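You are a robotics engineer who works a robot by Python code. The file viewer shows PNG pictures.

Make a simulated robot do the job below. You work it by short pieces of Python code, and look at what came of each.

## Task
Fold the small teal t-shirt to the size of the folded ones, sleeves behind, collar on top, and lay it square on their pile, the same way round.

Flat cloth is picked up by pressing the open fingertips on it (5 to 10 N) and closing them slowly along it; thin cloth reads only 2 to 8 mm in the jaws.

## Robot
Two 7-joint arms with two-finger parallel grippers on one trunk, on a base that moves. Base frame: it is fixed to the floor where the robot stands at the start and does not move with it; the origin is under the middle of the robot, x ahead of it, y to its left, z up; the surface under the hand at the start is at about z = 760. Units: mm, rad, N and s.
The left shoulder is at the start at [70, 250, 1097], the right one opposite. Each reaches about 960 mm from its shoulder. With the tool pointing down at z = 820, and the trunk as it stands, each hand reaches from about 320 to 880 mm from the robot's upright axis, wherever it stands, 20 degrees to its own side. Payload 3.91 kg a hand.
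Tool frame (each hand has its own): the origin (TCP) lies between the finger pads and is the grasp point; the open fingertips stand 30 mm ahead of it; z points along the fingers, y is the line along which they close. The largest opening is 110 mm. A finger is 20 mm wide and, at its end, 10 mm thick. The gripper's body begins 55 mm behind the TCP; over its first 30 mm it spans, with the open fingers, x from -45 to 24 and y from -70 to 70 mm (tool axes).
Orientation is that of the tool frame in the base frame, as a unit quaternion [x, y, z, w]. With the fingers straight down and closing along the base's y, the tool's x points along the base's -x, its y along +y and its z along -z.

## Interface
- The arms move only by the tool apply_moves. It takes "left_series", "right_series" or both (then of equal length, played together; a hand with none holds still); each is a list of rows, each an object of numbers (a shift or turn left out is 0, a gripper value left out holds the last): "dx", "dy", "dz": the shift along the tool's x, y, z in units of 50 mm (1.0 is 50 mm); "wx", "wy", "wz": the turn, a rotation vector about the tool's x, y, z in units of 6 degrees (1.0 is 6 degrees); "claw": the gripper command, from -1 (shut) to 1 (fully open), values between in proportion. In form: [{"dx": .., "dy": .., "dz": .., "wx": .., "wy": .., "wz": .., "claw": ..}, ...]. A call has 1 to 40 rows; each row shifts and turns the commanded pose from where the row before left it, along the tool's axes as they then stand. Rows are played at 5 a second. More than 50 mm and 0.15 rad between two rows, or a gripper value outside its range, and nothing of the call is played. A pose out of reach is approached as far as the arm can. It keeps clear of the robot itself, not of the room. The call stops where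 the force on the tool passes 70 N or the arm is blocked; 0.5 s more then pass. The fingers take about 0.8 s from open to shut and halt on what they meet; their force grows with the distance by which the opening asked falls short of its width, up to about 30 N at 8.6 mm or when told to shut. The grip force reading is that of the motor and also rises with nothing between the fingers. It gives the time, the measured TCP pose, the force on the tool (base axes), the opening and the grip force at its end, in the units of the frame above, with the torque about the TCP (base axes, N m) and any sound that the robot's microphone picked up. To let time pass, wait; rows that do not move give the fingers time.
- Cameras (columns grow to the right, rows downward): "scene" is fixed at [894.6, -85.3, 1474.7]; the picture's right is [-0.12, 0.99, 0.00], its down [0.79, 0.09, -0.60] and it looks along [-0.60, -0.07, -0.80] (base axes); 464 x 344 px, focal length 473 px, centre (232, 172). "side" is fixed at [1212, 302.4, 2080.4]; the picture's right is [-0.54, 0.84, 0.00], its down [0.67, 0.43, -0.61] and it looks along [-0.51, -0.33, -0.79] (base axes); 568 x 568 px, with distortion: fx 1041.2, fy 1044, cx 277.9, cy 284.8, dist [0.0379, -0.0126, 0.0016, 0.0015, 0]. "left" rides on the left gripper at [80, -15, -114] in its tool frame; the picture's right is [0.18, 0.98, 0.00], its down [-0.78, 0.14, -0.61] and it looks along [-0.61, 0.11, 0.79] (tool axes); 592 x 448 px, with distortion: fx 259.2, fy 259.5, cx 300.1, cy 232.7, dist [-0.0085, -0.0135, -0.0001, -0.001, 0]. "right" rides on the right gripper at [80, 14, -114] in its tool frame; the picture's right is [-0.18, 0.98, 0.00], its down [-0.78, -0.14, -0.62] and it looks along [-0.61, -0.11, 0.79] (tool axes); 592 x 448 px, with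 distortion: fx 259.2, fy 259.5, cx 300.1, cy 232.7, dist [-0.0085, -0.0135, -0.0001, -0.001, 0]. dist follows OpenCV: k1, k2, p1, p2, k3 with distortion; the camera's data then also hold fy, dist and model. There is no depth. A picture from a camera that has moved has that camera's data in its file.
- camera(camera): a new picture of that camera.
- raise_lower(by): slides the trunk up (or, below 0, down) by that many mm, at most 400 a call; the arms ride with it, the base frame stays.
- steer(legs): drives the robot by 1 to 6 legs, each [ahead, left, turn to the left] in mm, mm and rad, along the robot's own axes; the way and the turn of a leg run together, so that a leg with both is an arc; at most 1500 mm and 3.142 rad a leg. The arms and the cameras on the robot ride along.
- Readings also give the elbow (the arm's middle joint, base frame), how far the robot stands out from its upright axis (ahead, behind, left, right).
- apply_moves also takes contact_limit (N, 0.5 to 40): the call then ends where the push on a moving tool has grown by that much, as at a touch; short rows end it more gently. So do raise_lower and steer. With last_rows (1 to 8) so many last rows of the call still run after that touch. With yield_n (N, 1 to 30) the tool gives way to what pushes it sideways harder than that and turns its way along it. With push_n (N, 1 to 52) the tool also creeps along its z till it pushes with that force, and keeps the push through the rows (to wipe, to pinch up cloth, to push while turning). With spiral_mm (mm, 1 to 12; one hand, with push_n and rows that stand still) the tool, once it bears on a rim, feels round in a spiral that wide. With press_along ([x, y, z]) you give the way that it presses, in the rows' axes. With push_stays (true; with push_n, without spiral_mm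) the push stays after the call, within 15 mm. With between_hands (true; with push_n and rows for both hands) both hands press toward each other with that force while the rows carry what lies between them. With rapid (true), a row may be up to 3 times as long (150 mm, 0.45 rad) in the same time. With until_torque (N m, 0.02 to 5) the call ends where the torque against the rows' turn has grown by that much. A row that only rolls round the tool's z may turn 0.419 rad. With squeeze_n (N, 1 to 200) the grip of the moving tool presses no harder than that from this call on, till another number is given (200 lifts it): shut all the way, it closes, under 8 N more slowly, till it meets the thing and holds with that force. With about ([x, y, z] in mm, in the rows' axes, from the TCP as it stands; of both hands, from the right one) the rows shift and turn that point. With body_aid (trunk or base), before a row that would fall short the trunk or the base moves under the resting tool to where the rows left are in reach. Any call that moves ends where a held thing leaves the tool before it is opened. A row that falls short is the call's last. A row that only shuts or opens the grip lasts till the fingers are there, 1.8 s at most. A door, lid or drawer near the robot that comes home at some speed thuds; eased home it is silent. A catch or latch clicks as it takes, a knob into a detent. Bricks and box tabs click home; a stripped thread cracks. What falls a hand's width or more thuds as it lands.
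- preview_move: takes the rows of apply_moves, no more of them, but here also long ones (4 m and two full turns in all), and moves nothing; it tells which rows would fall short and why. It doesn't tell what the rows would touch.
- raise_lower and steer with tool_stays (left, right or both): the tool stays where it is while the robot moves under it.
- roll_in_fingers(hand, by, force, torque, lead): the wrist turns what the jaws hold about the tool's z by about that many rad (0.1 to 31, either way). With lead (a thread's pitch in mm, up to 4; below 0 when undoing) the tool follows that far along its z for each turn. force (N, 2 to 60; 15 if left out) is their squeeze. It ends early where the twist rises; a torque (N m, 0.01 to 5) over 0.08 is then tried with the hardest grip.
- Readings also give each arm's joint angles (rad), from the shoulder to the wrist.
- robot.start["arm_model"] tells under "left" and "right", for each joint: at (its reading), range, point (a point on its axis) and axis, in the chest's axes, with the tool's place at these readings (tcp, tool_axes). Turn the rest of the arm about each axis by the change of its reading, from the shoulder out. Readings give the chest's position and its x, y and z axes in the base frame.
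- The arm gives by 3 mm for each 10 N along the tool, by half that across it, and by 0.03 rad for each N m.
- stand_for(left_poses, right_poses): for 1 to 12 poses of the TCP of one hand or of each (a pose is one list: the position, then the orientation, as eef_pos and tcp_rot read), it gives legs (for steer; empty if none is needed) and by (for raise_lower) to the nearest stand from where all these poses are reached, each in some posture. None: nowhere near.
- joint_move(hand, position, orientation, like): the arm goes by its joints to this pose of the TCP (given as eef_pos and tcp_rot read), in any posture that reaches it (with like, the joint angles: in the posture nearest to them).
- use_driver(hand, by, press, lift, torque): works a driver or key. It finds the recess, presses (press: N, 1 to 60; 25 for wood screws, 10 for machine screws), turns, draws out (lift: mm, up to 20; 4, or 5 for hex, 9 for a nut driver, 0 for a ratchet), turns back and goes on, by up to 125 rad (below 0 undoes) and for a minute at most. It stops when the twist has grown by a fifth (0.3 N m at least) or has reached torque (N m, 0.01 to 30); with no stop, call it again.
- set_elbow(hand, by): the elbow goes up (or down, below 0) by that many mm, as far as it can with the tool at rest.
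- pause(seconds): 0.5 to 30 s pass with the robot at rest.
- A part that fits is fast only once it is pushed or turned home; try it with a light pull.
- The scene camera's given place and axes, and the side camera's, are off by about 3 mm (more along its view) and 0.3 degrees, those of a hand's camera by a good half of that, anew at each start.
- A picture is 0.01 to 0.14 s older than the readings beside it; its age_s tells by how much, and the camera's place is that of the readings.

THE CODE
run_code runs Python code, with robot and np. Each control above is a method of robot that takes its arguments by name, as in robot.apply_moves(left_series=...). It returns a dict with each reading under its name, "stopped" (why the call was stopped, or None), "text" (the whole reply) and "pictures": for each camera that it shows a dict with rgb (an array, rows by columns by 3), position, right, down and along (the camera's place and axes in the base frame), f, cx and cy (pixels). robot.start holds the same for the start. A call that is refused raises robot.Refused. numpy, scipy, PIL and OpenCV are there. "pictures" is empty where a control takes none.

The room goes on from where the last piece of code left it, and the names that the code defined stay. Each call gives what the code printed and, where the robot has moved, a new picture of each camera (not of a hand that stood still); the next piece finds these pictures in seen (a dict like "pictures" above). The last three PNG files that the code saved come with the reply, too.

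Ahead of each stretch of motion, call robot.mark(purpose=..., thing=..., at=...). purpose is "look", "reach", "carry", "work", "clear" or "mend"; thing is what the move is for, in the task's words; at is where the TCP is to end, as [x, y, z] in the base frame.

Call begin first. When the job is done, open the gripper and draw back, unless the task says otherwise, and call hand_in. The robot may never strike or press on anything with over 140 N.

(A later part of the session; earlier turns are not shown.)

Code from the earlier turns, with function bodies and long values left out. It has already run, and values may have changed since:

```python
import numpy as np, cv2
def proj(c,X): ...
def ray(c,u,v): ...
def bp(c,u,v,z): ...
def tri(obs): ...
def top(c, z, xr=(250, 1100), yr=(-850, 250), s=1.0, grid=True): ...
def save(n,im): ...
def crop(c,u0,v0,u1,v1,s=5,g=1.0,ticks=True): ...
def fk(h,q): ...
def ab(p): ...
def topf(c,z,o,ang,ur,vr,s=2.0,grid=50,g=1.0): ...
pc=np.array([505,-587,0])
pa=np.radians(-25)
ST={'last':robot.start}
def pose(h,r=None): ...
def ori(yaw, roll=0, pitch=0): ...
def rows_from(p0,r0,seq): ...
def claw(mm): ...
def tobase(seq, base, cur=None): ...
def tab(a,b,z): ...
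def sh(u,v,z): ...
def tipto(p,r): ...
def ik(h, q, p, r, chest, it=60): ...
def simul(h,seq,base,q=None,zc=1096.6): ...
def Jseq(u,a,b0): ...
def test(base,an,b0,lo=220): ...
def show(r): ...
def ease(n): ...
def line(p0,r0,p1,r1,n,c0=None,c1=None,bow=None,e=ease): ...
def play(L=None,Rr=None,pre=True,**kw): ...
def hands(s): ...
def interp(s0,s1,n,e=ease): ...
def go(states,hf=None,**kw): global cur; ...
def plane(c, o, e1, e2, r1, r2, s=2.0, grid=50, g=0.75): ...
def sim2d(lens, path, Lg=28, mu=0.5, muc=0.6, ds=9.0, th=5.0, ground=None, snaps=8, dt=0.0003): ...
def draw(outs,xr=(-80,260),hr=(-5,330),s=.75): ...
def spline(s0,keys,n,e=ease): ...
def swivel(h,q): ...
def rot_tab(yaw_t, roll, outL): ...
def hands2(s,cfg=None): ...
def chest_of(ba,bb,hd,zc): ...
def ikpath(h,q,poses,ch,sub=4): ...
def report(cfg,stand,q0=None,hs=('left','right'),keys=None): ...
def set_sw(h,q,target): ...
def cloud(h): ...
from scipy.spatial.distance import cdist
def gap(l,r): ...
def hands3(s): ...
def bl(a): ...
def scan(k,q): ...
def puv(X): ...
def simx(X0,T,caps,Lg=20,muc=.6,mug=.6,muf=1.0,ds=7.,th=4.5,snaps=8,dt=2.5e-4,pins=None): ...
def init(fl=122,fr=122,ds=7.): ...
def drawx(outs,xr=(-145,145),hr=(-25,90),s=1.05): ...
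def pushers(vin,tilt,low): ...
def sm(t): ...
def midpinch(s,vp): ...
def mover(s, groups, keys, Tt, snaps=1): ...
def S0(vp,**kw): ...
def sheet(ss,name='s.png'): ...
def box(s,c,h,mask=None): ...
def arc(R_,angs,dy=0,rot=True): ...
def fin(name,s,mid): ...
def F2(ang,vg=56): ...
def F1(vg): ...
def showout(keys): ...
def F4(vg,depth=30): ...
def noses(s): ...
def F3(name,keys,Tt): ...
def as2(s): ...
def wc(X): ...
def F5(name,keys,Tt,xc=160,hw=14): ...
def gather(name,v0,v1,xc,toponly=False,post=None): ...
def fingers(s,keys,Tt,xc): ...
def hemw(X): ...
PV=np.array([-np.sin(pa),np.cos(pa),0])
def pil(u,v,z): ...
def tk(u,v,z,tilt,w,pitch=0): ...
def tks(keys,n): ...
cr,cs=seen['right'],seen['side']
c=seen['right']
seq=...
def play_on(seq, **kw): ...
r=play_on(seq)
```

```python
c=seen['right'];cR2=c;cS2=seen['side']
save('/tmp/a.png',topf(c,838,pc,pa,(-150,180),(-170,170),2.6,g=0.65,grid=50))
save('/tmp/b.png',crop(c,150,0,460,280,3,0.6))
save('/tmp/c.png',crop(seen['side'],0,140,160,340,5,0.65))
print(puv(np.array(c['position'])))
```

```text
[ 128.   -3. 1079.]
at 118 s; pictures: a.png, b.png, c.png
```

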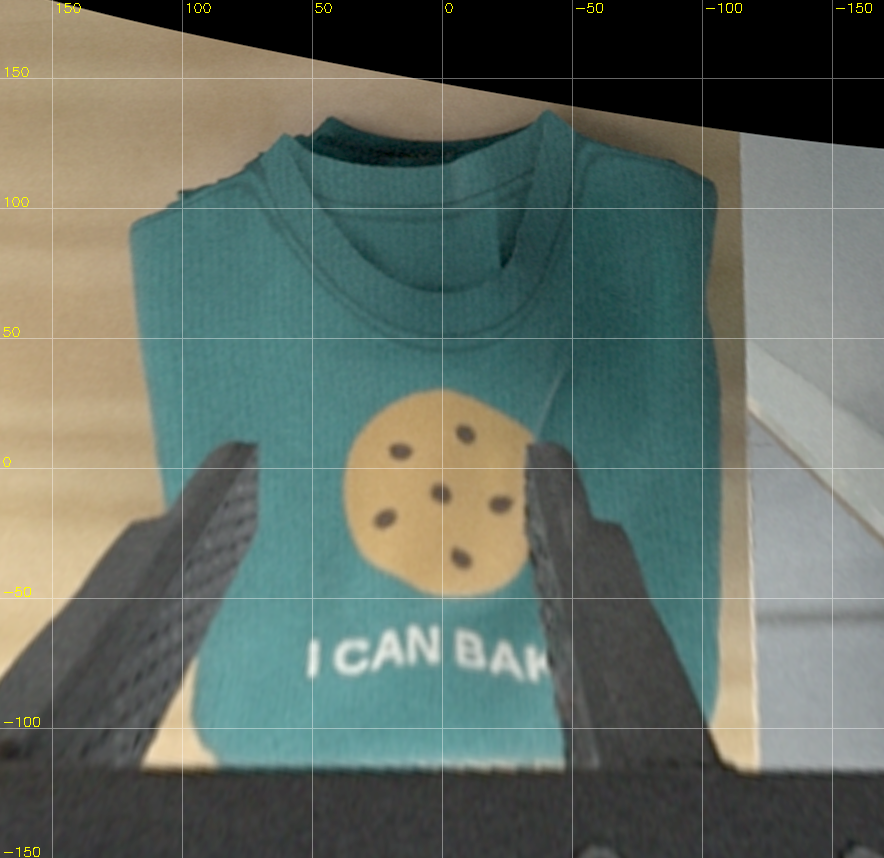

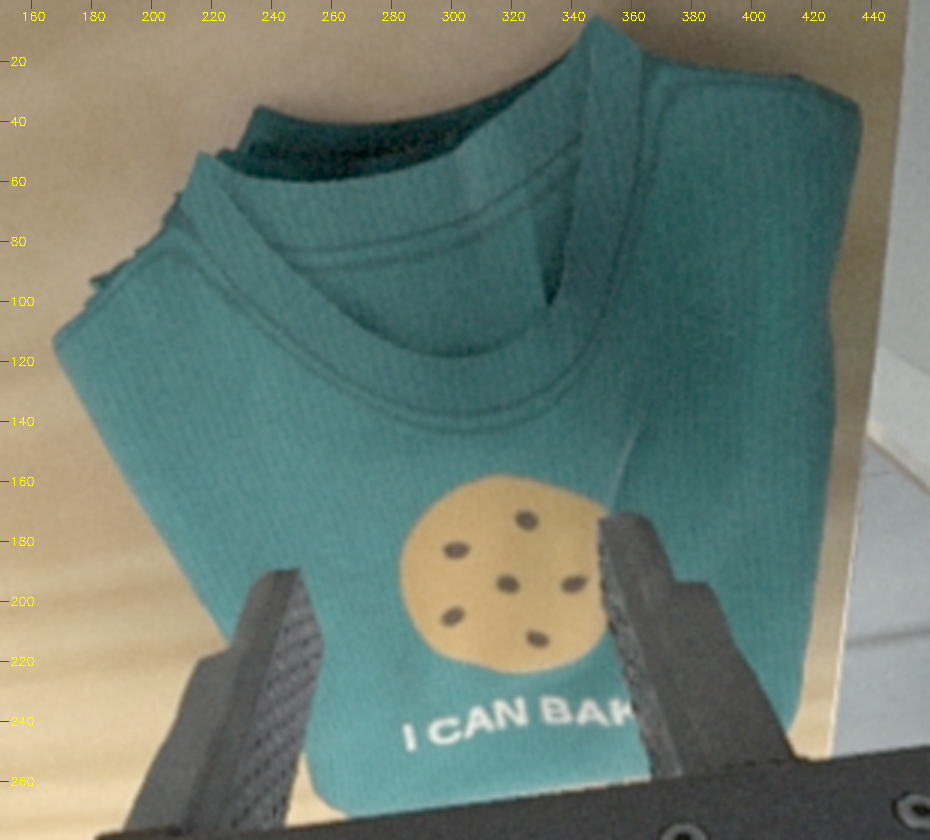

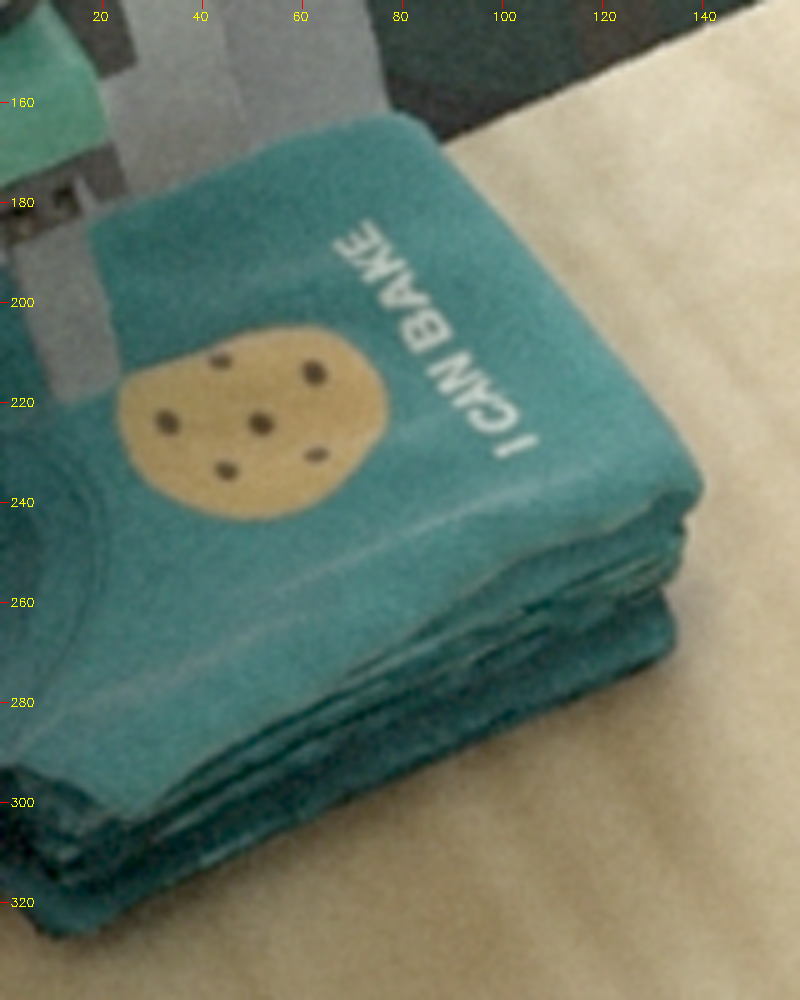

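```python
cl=robot.camera(camera='left')['pictures']['left']
uv,_=proj(cl,np.array([pil(0,0,830),pil(130,100,830),pil(-110,100,830),pil(130,-100,830)]));print(uv)
save('/tmp/a.png',cv2.resize(cl['rgb'],None,fx=2,fy=2,interpolation=cv2.INTER_CUBIC))
u0,v0=uv[0].astype(int)
save('/tmp/b.png',crop(cl,max(0,u0-100),max(0,v0-70),u0+100,v0+90,5,0.55))
for name,a,b in [('chipL1',(301.5,183),(45,233.5)),('chipL2',(300.5,205),(63,230.5)),('chipmid',(318.5,194.5),(52,224.5)),('chiptop',(325,173),(33.5,224)),('chipbot',(328.5,212.5),(62.5,214)),('chipR',(340.5,194.5),(44,212)),('I',(286,245),(103,228.5))]:
    X,res=tri([(cR2,*a),(cS2,*b)]);print(name,puv(X),res)
```

```text
[[287.49848147 238.26157803]
 [357.13991837 207.40461234]
 [233.88534734 215.61526289]
 [330.85551397 252.77730856]]
chipL1 [  9.  16. 843.] [array([0.1, 0.2]), array([-0.1,  0.1])]
chipL2 [-19.  22. 839.] [array([0. , 0.1]), array([-0.,  0.])]
chipmid [-10.   1. 839.] [array([0., 0.]), array([-0.,  0.])]
chiptop [ 17.  -9. 846.] [array([0.2, 0.4]), array([-0.2,  0.2])]
chipbot [-32.  -7. 842.] [array([0.1, 0.2]), array([-0.1,  0.1])]
chipR [ -8. -21. 848.] [array([-0.1, -0.1]), array([ 0. , -0.1])]
I [-74.  50. 837.] [array([0.2, 0.2]), array([-0.1,  0.2])]
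at 118 s; pictures: a.png, b.png
```

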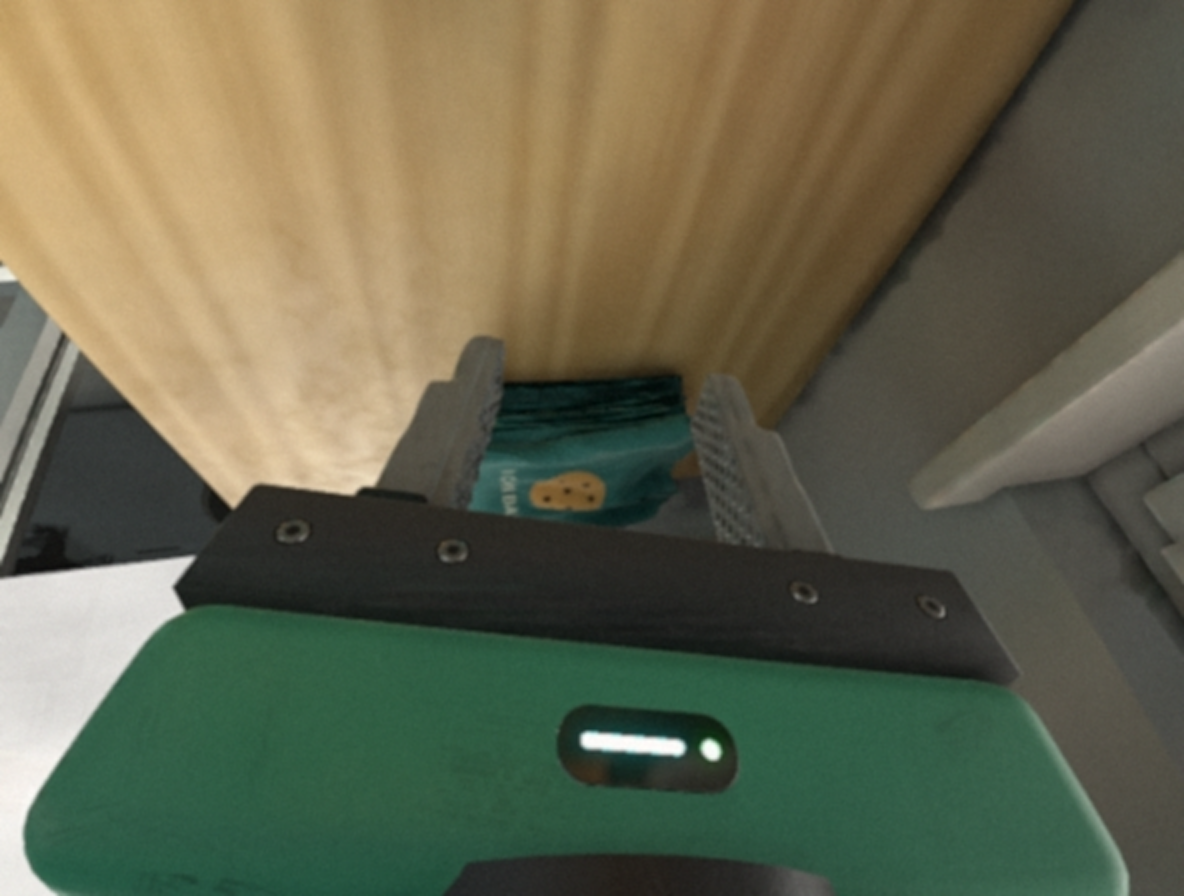

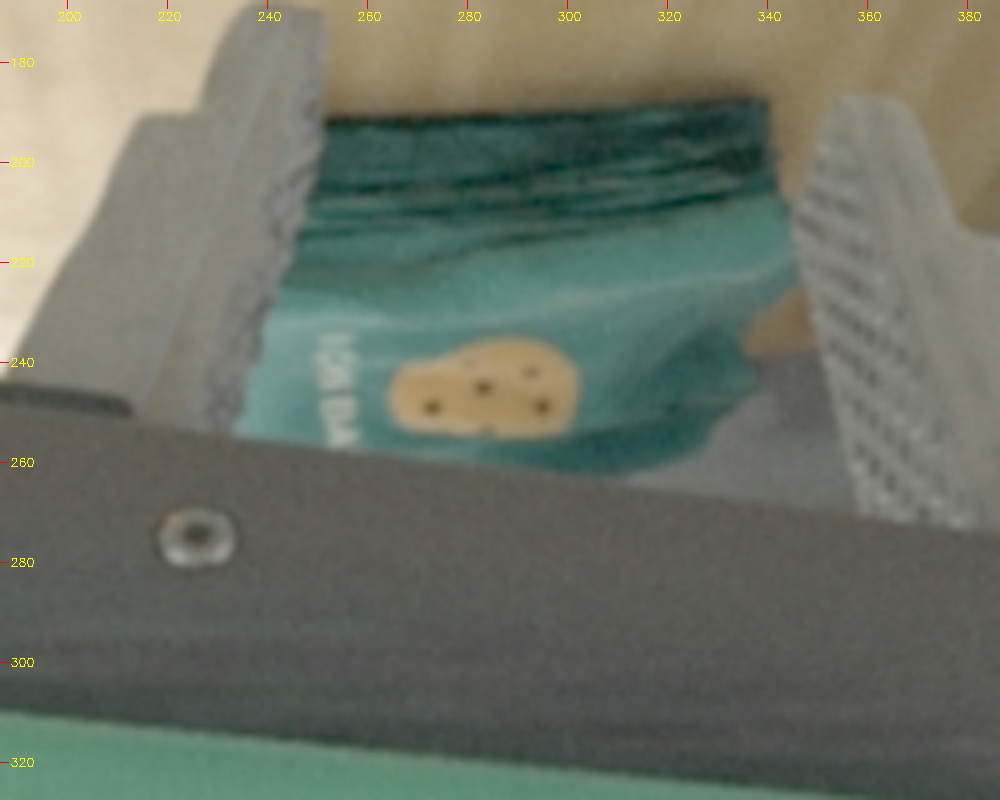

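```python
def cut(cA,pA,cB,poly):
    # point on ray of cA closest to the outline poly seen in cB
    o,d=ray(cA,*pA);zs=np.arange(790,890,0.5);X=o+d*((zs-o[2])/d[2])[:,None]
    uv,_=proj(cB,X);P=np.array(poly,float)
    P=np.vstack([np.linspace(P[i],P[i+1],60) for i in range(len(P)-1)])
    D=cdist(uv,P).min(1);i=D.argmin();return puv(X[i]),D[i].round(1)
Lout=[(168,114),(195,163),(225,215),(252,255),(256,265)]
for p in [(343,207),(330,208),(310,211),(295,214),(280,218),(262,222),(247,222)]:
    print('left edge',p,cut(cl,p,cR2,Lout))
for p in [(27,302),(45,290),(70,275),(100,253),(120,246)]:
    print('left edge side',p,cut(cS2,p,cR2,Lout))
Rout=[(436,36),(434,60),(426,100),(428,130),(423,190),(416,235)]
for p in [(327,256),(320,261),(310,263),(295,262)]:
    print('right sil',p,cut(cl,p,cR2,Rout))
for p in [(20,181),(40,174),(60,165),(78,162)]:
    print('right sil side',p,cut(cS2,p,cR2,Rout))
for name,a,b in [('Rtip',(349,5),(338,246)),('Lsh',(168,114),(343,207))]:
    X,res=tri([(cR2,*a),(cl,*b)]);print(name,puv(X),res)
```

```text
left edge (343, 207) (array([ 91., 118., 840.]), np.float64(0.4))
left edge (330, 208) (array([ 65., 116., 838.]), np.float64(0.2))
left edge (310, 211) (array([ 27., 111., 839.]), np.float64(0.6))
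left edge (295, 214) (array([ -1., 108., 841.]), np.float64(0.5))
left edge (280, 218) (array([-29., 102., 844.]), np.float64(0.2))
left edge (262, 222) (array([-62.,  95., 844.]), np.float64(0.5))
left edge (247, 222) (array([-88.,  94., 842.]), np.float64(0.1))
left edge side (27, 302) (array([ 85., 119., 836.]), np.float64(0.2))
left edge side (45, 290) (array([ 54., 114., 839.]), np.float64(0.3))
left edge side (70, 275) (array([ 10., 109., 840.]), np.float64(0.4))
left edge side (100, 253) (array([-46.,  98., 844.]), np.float64(0.2))
left edge side (120, 246) (array([-81.,  96., 837.]), np.float64(0.1))
right sil (327, 256) (array([116., -98., 839.]), np.float64(12.8))
right sil (320, 261) (array([ 95., -99., 850.]), np.float64(0.4))
right sil (310, 263) (array([ 66., -95., 854.]), np.float64(0.1))
right sil (295, 262) (array([  31., -105.,  842.]), np.float64(0.4))
right sil side (20, 181) (array([  -3., -103.,  848.]), np.float64(0.1))
right sil side (40, 174) (array([ -38., -106.,  843.]), np.float64(0.2))
right sil side (60, 165) (array([ -73., -102.,  848.]), np.float64(0.2))
right sil side (78, 162) (array([-109., -119.,  820.]), np.float64(5.6))
Rtip [134. -43. 840.] [array([2.8, 5.8]), array([ 1.6, -0.5])]
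Lsh [ 92. 118. 839.] [array([1.1, 1.1]), array([ 0.6, -0.1])]
at 118 s; pictures: none, as the robot has not moved
```

```python
robot.mark(purpose="mend",thing="tuck the left shoulder edge of the teal t-shirt in to the pile's edge",at=[float(x) for x in tk(60,66,832,0,14)[0]])
seq=tks([(50,10,935,0,59),(54,45,922,0,56),(58,75,898,0,53),(60,85,868,0,52),(60,85,847,0,52),(60,85,838,0,52)],9)
r=play(None,seq)
if r and not r['stopped']:
    p,q=pose('right');print(puv(p))
    step=q.inv().apply(-PV*19/8)/50
    rows=[{'claw':claw(52)}]*3+[{'dx':float(step[0]),'dy':float(step[1]),'claw':claw(w)} for w in np.linspace(52,14,9)[1:]]+[{'claw':claw(14)}]
    r=show(robot.apply_moves(right_series=rows,push_n=6))
    print(puv(pose('right')[0]))
```

```text
t 120.5 stopped None base [121.1, 10.4, -0.674] chest [129.8, 7.8, 1315.7]
left [ 594.2 -214.4 1029.8] [ 630.   40. 1030.] z [ 0.077 -0.412 -0.908] F [1.0, -0.8, 1.0] open 60.5 grip 0.1 elbow [ 594.  471. 1272.]
right [ 595.9 -535.3  868.2] [ 760. -253.  868.] z [-0.003  0.007 -1.   ] F [-0.3, -0.1, 0.3] open 52.7 grip 0.0 elbow [ 420. -387. 1141.]
[ 61.  85. 868.]
t 123.1 stopped None base [121.1, 10.5, -0.674] chest [129.4, 9.0, 1315.7]
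left [ 594.3 -213.7 1030. ] [ 630.   41. 1030.] z [ 0.077 -0.415 -0.907] F [1.1, -0.9, 1.1] open 60.5 grip 0.0 elbow [ 594.  471. 1272.]
right [ 588.9 -550.7  860.3] [ 760. -270.  860.] z [-0.001  0.004 -1.   ] F [0.9, 2.9, 6.0] open 14.3 grip 3.8 elbow [ 416. -391. 1139.]
[ 61.  68. 860.]
at 123 s; pictures: scene, right, side
```

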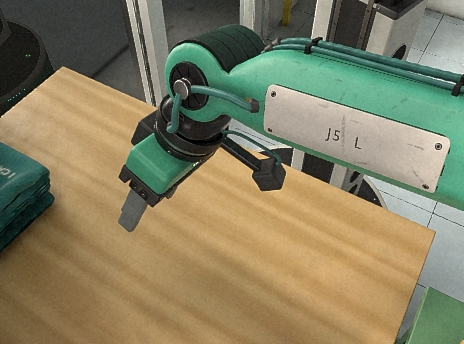

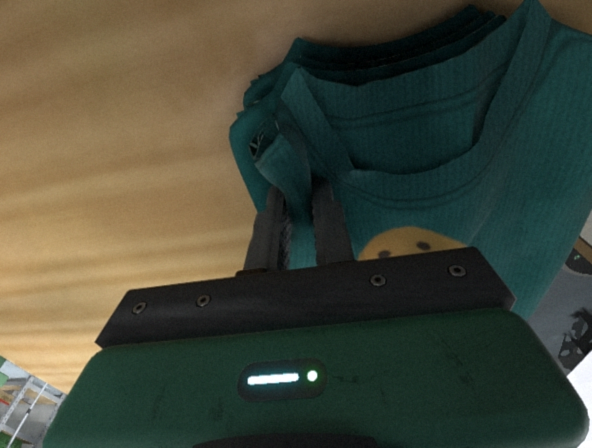

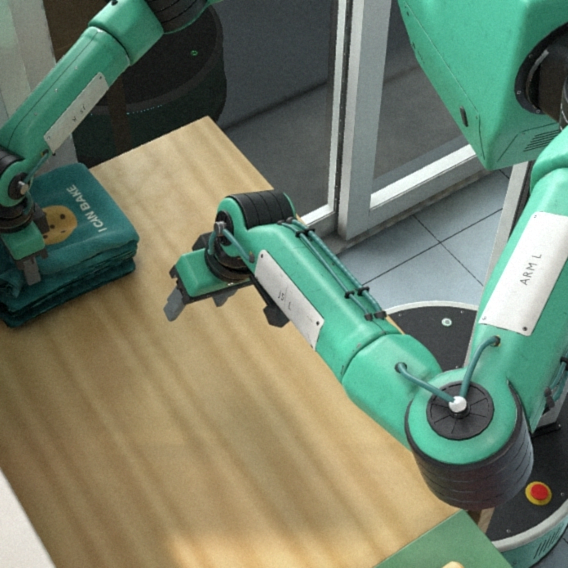

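```python
c=seen['right'];cR3=c;cS3=seen['side']
cl=robot.camera(camera='left')['pictures']['left']
save('/tmp/a.png',crop(c,200,30,400,290,4,0.55))
save('/tmp/b.png',crop(cl,220,170,380,280,6,0.55))
save('/tmp/c.png',crop(seen['side'],0,200,160,340,6,0.6))
```

```text
at 123 s; pictures: a.png, b.png, c.png
```

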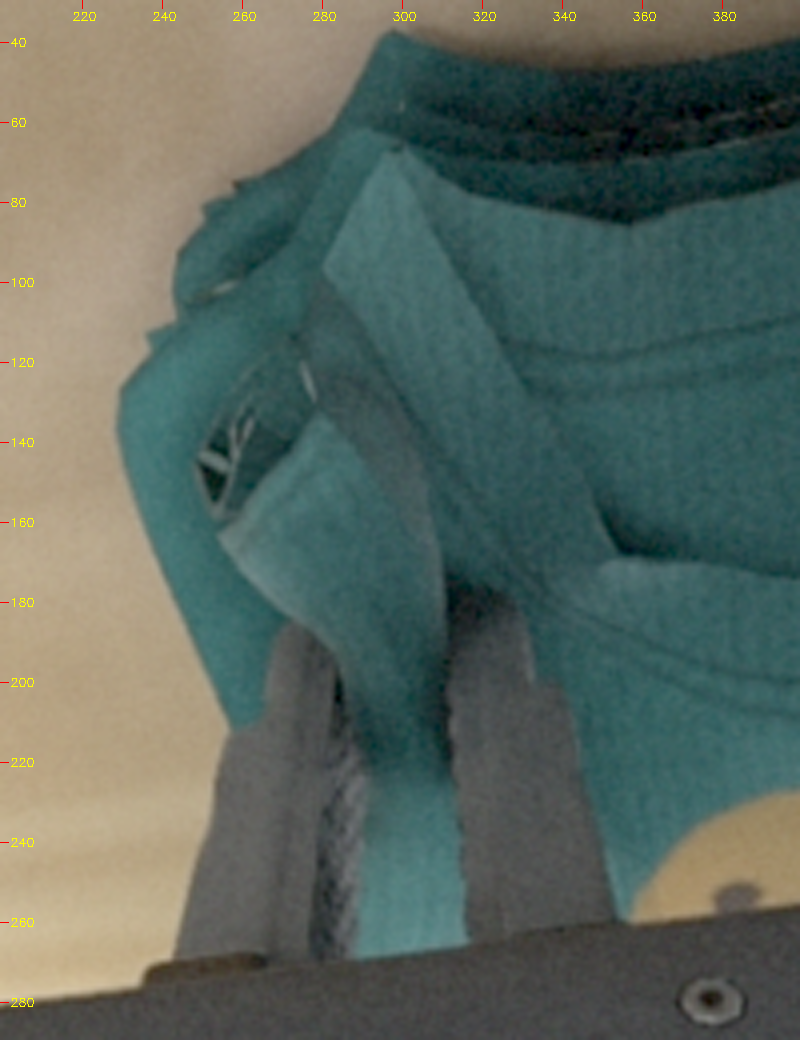

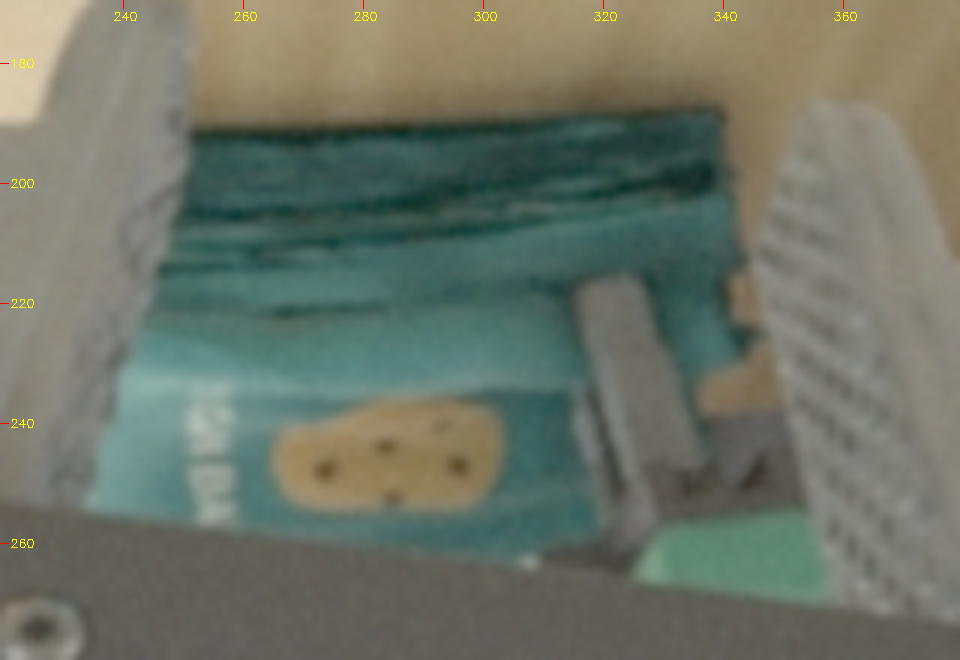

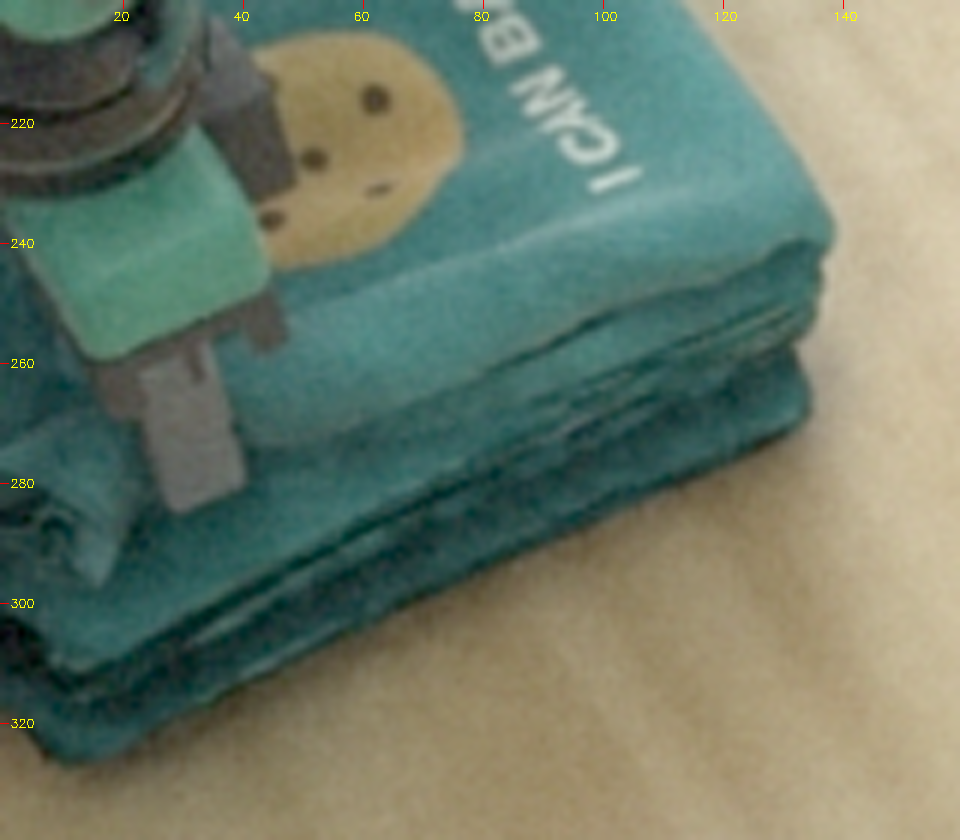

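```python
def onv(c,u,v,vv):
    o,d=ray(c,u,v);t=((pil(0,vv,0)-o)@PV)/(d@PV);return puv(o+t*d)
for p in [(316,235),(300,234),(280,233),(260,232)]: print(p,onv(cl,*p,68),onv(cl,*p,75))
print('tip',onv(cl,321,215.5,85))
X,res=tri([(cR3,254,164),(cS3,16,297)]);print('corner',puv(X),res)
X,res=tri([(cR3,229,130),(cS3,13,311)]);print('hem corner',puv(X),res)
```

```text
(316, 235) [ 42.  68. 866.] [ 39.  75. 870.]
(300, 234) [ 11.  68. 861.] [  9.  75. 865.]
(280, 233) [-28.  68. 855.] [-29.  75. 859.]
(260, 232) [-65.  68. 849.] [-66.  75. 853.]
tip [ 56.  85. 833.]
corner [ 90.  93. 829.] [array([-3.8, -8.3]), array([ 2.4, -2.5])]
hem corner [104. 105. 814.] [array([-1.6, -4.3]), array([ 1.3, -1. ])]
at 123 s; pictures: none, as the robot has not moved
```

```python
robot.mark(purpose="mend",thing="lay the tucked left shoulder edge of the teal t-shirt flat",at=[float(x) for x in tk(48,20,940,0,100)[0]])
seq=tks([(61,68,832,0,14),(61,67,838,12,14),(61,67,843,26,14)],6)+[tk(61,68,845,26,22)]+tks([(61,68,845,26,22),(61,84,849,22,26),(61,101,853,17,28),(60,103,882,10,42),(55,70,922,4,75),(48,20,940,0,100)],15)
r=play_on(seq)
```

```text
t 124.3 stopped stopped in row 4 (right hand): the held thing left the tool; the commanded pose is now the measured one base [121.0, 10.4, -0.674] chest [130.2, 8.2, 1315.8]
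left [ 594.6 -214.2 1030. ] [ 631.   41. 1030.] z [ 0.077 -0.415 -0.907] F [1.1, -0.8, 1.1] open 60.5 grip 0.2 elbow [ 594.  471. 1272.]
right [ 590.5 -547.4  865.8] [ 760. -267.  866.] z [-0.102 -0.225 -0.969] F [-0.3, 0.2, 0.2] open 13.9 grip 2.3 elbow [ 433. -373. 1151.]
t 128.4 stopped None base [121.1, 10.4, -0.674] chest [129.0, 7.0, 1315.6]
left [ 593.5 -214.9 1030. ] [ 630.   40. 1030.] z [ 0.077 -0.412 -0.908] F [1.0, -0.6, 1.2] open 60.5 grip 0.1 elbow [ 594.  471. 1272.]
right [ 556.1 -589.6  970. ] [ 745. -319.  970.] z [ 0.004 -0.001 -1.   ] F [0.0, -0.3, -0.1] open 99.8 grip 0.1 elbow [ 395. -452. 1187.]
at 128 s; pictures: scene, right, side
```

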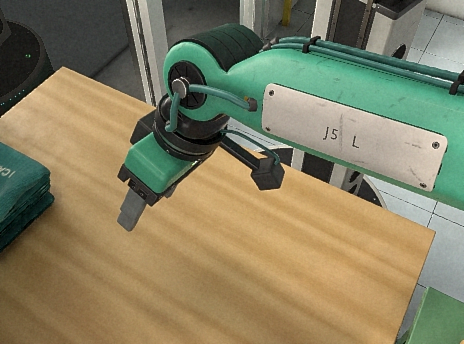

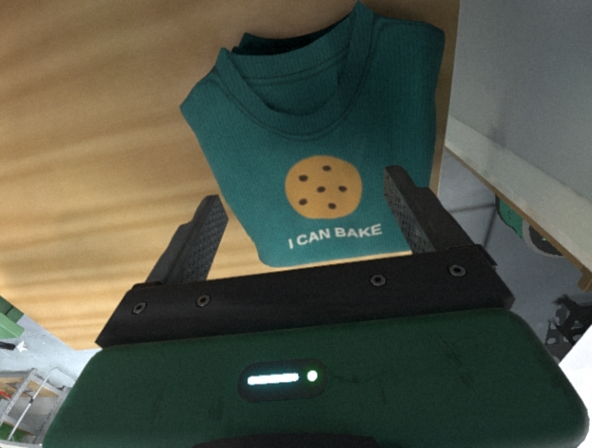

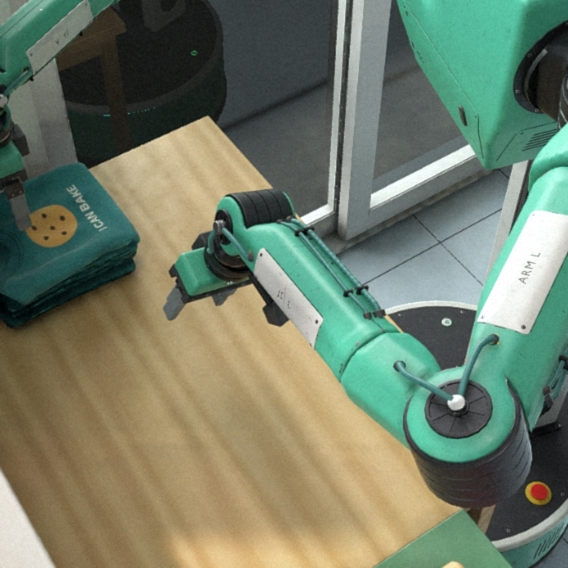

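```python
c=seen['right'];cR4=c;cS4=seen['side']
cl=robot.camera(camera='left')['pictures']['left']
save('/tmp/a.png',topf(c,842,pc,pa,(-150,180),(-170,170),2.6,g=0.65,grid=50))
save('/tmp/b.png',np.vstack([crop(cl,220,170,380,280,5,0.55),crop(seen['side'],0,150,160,340,5,0.6)]))
save('/tmp/c.png',crop(c,150,0,460,280,3,0.6))
```

```text
at 128 s; pictures: a.png, b.png, c.png
```

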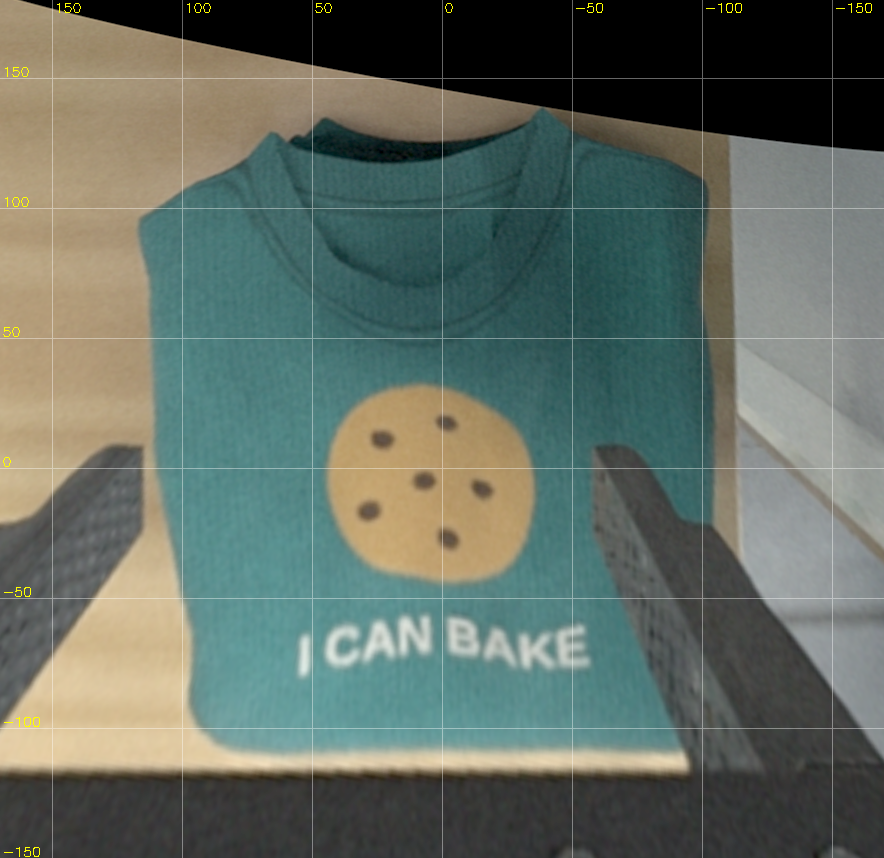

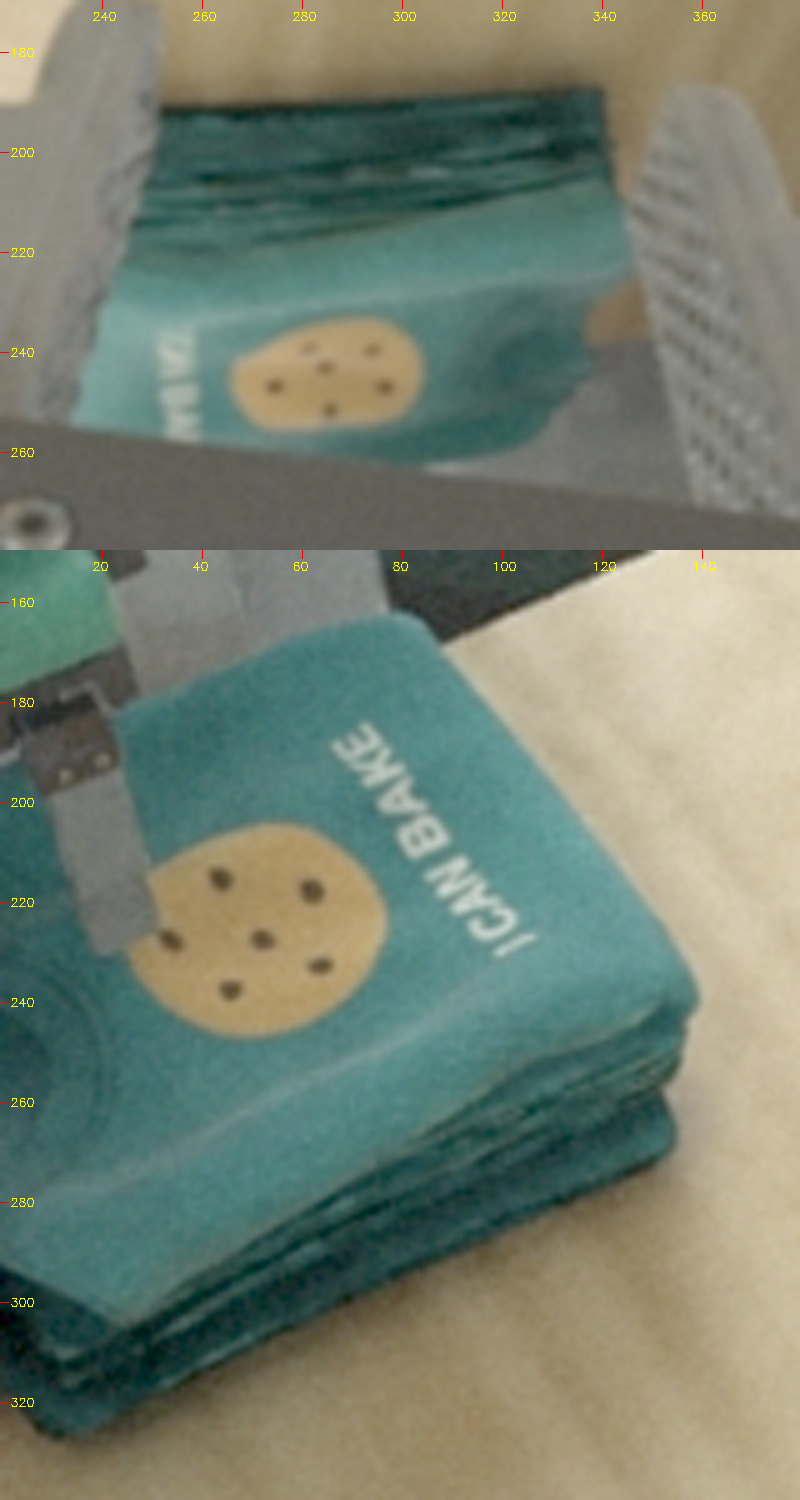

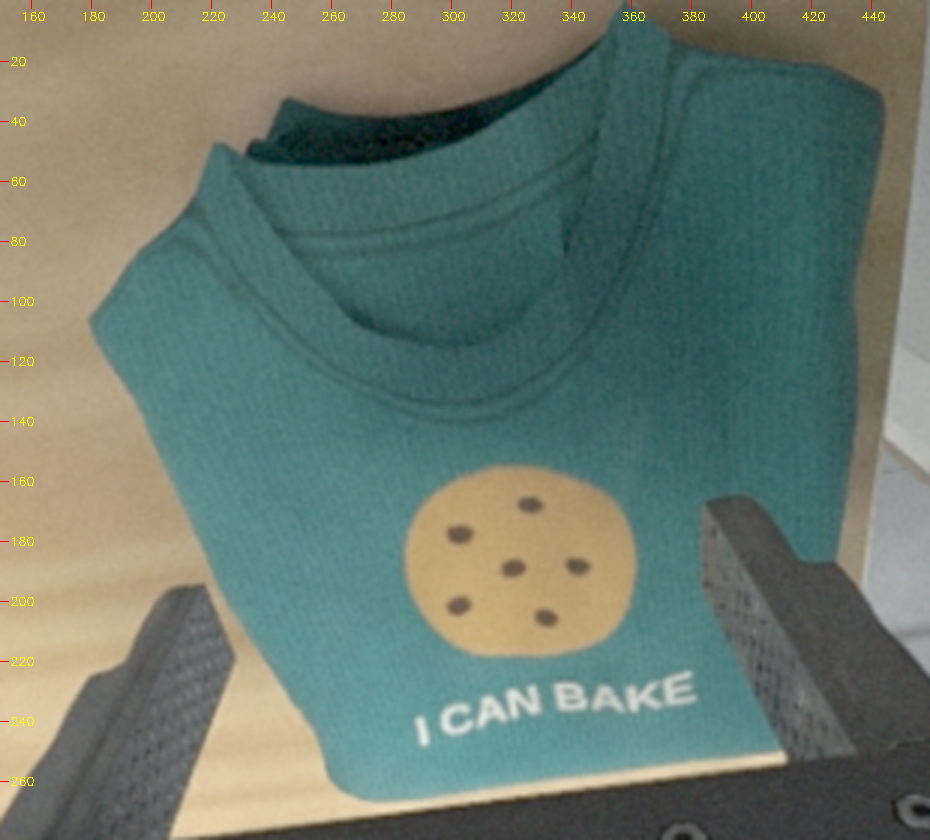

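```python
Lout=[(180,107),(197,135),(222,195),(255,245),(259,258)]
for p in [(339,205),(325,208),(300,214),(280,218),(262,220)]:
    print('left edge',p,cut(cl,p,cR4,Lout))
for p in [(24,304),(45,291),(70,275),(100,254),(120,246)]:
    print('left edge side',p,cut(cS4,p,cR4,Lout))
K3=[(61,67,831,0,12,0),(61,66,838,20,12,0),(61,65,843,40,12,0),(61,64,847,60,12,0),(61,65,852,60,23,0),(80,66,853,60,24,7),(100,67,854,60,25,14),(122,70,856,60,26,20),(118,85,885,48,40,18),(90,70,925,22,75,8),(48,20,940,0,100,0)]
L=ST['last'];ch=(np.array(L['chest position']),np.array(L['chest axes']).reshape(3,3).T)
res=ikpath('right',np.array(L['right_joint angles']),[tk(*k) for k in K3],ch)
for k,(q,e,pts) in zip(K3,res):
    p,rr,_=tk(*k);W=rr.apply(cloud('right'))+p
    print(k,'e',round(e),q.round(2),'el',ab(pts[3]),'wr',ab(pts[5]),'max a',max(ab(w)[0] for w in W),'min z',W[:-18,2].min().round(),'gap',gap(pose('left'),(p,rr)))
print(robot.preview_move(right_series=rows_from(*pose('right'),[tk(*k) for k in K3]))['text'])
```

```text
left edge (339, 205) (array([ 84., 117., 834.]), np.float64(0.1))
left edge (325, 208) (array([ 56., 113., 836.]), np.float64(0.2))
left edge (300, 214) (array([  7., 110., 844.]), np.float64(0.4))
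left edge (280, 218) (array([-30., 103., 844.]), np.float64(0.6))
left edge (262, 220) (array([-62.,  97., 842.]), np.float64(0.6))
left edge side (24, 304) (array([ 91., 119., 835.]), np.float64(0.3))
left edge side (45, 291) (array([ 54., 114., 836.]), np.float64(0.2))
left edge side (70, 275) (array([ 11., 111., 842.]), np.float64(0.3))
left edge side (100, 254) (array([-45., 100., 844.]), np.float64(0.5))
left edge side (120, 246) (array([-80.,  98., 839.]), np.float64(0.2))
(61, 67, 831, 0, 12, 0) e 0 [ 1.09  0.3  -1.36  0.96 -1.98  1.35  0.41] el [ 420. -389. 1140.] wr [ 760. -271. 1051.] max a 875.0 min z 916.0 gap 217.0
(61, 66, 838, 20, 12, 0) e 0 [ 1.14  0.21 -1.53  0.95 -2.19  1.48  0.6 ] el [ 445. -355. 1153.] wr [ 762. -197. 1045.] max a 877.0 min z 891.0 gap 166.0
(61, 65, 843, 40, 12, 0) e 0 [ 1.16  0.06 -1.69  0.83 -2.35  1.62  0.69] el [ 465. -301. 1153.] wr [ 764. -132. 1012.] max a 878.0 min z 858.0 gap 97.0
(61, 64, 847, 60, 12, 0) e 0 [ 1.11 -0.14 -1.86  0.54 -2.5   1.71  0.7 ] el [ 471. -221. 1136.] wr [765. -84. 957.] max a 879.0 min z 822.0 gap 82.0
(61, 65, 852, 60, 23, 0) e 0 [ 1.12 -0.13 -1.86  0.57 -2.49  1.73  0.7 ] el [ 472. -226. 1139.] wr [765. -83. 962.] max a 879.0 min z 827.0 gap 80.0
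(80, 66, 853, 60, 24, 7) e 0 [ 1.13 -0.1  -1.89  0.64 -2.54  1.66  0.73] el [ 473. -238. 1142.] wr [757. -83. 962.] max a 880.0 min z 825.0 gap 85.0
(100, 67, 854, 60, 25, 14) e 0 [ 1.15 -0.07 -1.92  0.69 -2.59  1.58  0.75] el [ 473. -248. 1146.] wr [751. -86. 961.] max a 882.0 min z 822.0 gap 96.0
(122, 70, 856, 60, 26, 20) e 0 [ 1.15 -0.07 -1.95  0.69 -2.64  1.49  0.76] el [ 474. -248. 1148.] wr [750. -89. 959.] max a 887.0 min z 821.0 gap 106.0
(118, 85, 885, 48, 40, 18) e 0 [ 1.23  0.03 -1.82  0.91 -2.53  1.52  0.77] el [ 477. -293. 1176.] wr [ 753.  -98. 1025.] max a 888.0 min z 872.0 gap 68.0
(90, 70, 925, 22, 75, 8) e 0 [ 1.27  0.26 -1.56  1.12 -2.2   1.51  0.66] el [ 453. -379. 1201.] wr [ 761. -187. 1127.] max a 886.0 min z 968.0 gap 147.0
(48, 20, 940, 0, 100, 0) e 0 [ 1.23  0.48 -1.37  1.18 -1.87  1.49  0.45] el [ 402. -451. 1197.] wr [ 746. -318. 1160.] max a 861.0 min z 1025.0 gap 256.0
every row is in reach
at 128 s; pictures: scene, side
```

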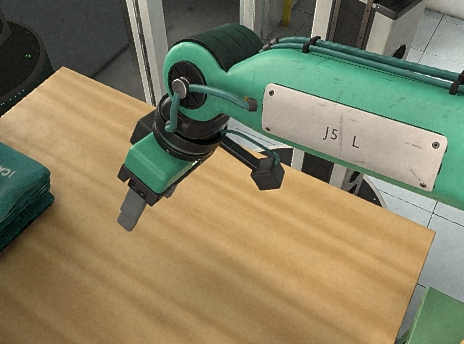

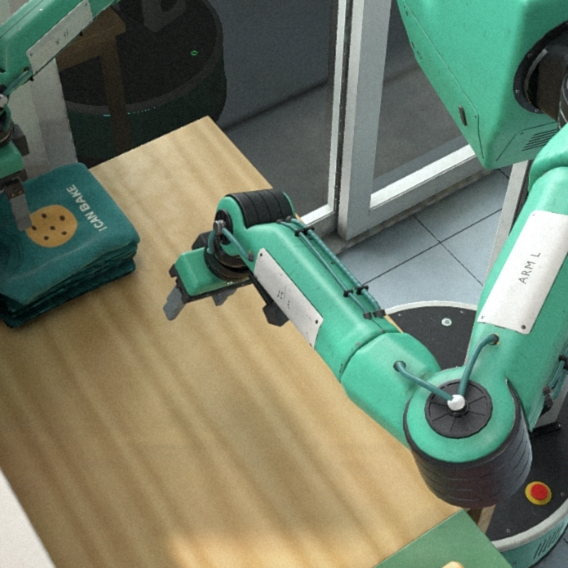

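```python
robot.mark(purpose="mend",thing="tuck the left shoulder edge of the teal t-shirt under",at=[float(x) for x in tk(60,64,847,60,12)[0]])
seq=tks([(48,20,940,0,100),(53,50,924,0,78),(58,77,898,0,58),(60,85,868,0,51),(60,85,847,0,51),(60,85,838,0,51)],9)
r=play(None,seq)
if r and not r['stopped']:
    p,q=pose('right');print(puv(p))
    step=q.inv().apply(-PV*20/8)/50
    rows=[{'claw':claw(51)}]*3+[{'dx':float(step[0]),'dy':float(step[1]),'claw':claw(w)} for w in np.linspace(51,12,9)[1:]]+[{'claw':claw(12)}]
    r=show(robot.apply_moves(right_series=rows,push_n=6))
    p=puv(pose('right')[0]);print(p)
    if not r['stopped']:
        r=play_on(tks([(p[0],p[1],p[2]-29,0,12),(61,66,838,20,12),(61,65,843,40,12),(61,64,847,60,12)],9))
```

```text
t 130.6 stopped None base [121.1, 10.4, -0.674] chest [129.6, 7.7, 1315.7]
left [ 594.  -214.5 1029.9] [ 630.   40. 1030.] z [ 0.077 -0.412 -0.908] F [0.9, -0.9, 1.2] open 60.5 grip 0.0 elbow [ 594.  471. 1272.]
right [ 595.3 -535.4  867.4] [ 759. -254.  867.] z [-0.004  0.001 -1.   ] F [-0.2, -0.2, 0.2] open 49.9 grip 0.1 elbow [ 421. -387. 1142.]
[ 60.  85. 867.]
t 133.5 stopped None base [121.1, 10.5, -0.674] chest [129.4, 9.0, 1315.6]
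left [ 594.3 -213.8 1029.7] [ 630.   41. 1030.] z [ 0.076 -0.413 -0.908] F [0.9, -0.9, 1.1] open 60.5 grip 0.1 elbow [ 594.  471. 1272.]
right [ 588.2 -551.2  860.9] [ 759. -271.  861.] z [-0.001  0.004 -1.   ] F [1.4, 2.9, 6.1] open 13.9 grip 6.9 elbow [ 417. -392. 1141.]
[ 60.  68. 861.]
t 136.2 stopped None base [121.1, 10.4, -0.674] chest [130.6, 8.8, 1316.3]
left [ 594.7 -213.9 1029.6] [ 631.   41. 1030.] z [ 0.076 -0.413 -0.908] F [0.7, -0.8, 1.3] open 60.5 grip 0.1 elbow [ 594.  471. 1272.]
right [ 597.4 -533.2  859.1] [ 760. -251.  859.] z [-0.373 -0.785 -0.495] F [0.3, -0.2, -0.1] open 12.7 grip 3.0 elbow [ 471. -224. 1141.]
at 136 s; pictures: scene, right, side
```

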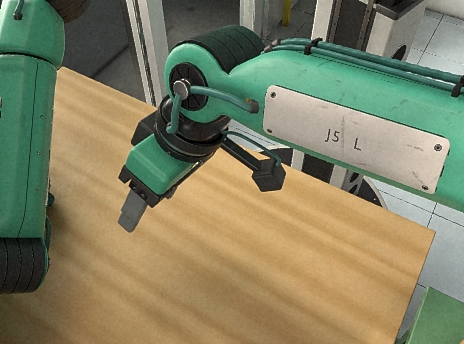

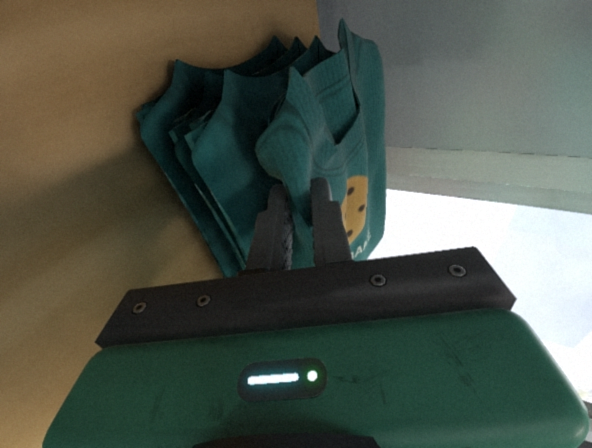

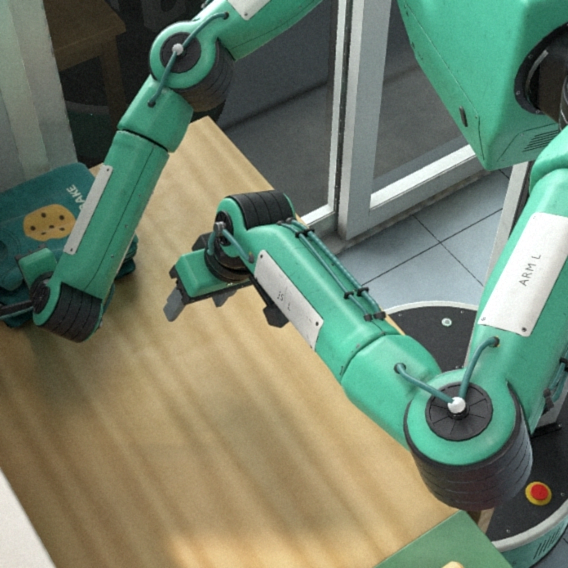

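```python
c=seen['right'];cR5=c
im=crop(c,120,10,400,290,3,0.55,ticks=True)
for v in (60,80,96,116):
    for z in (830,845,860):
        uv,_=proj(c,pil(95,v,z));x,y=int((uv[0]-120)*3),int((uv[1]-10)*3)
        cv2.circle(im,(x,y),3,(255,0,0),-1);cv2.putText(im,f'{v},{z}',(x+3,y-3),0,.33,(255,255,255),1)
save('/tmp/a.png',im)
save('/tmp/b.png',crop(c,220,50,380,280,4,0.5))
cl=robot.camera(camera='left')['pictures']['left']
save('/tmp/c.png',crop(cl,220,150,400,280,5,0.55))
```

```text
at 136 s; pictures: a.png, b.png, c.png
```

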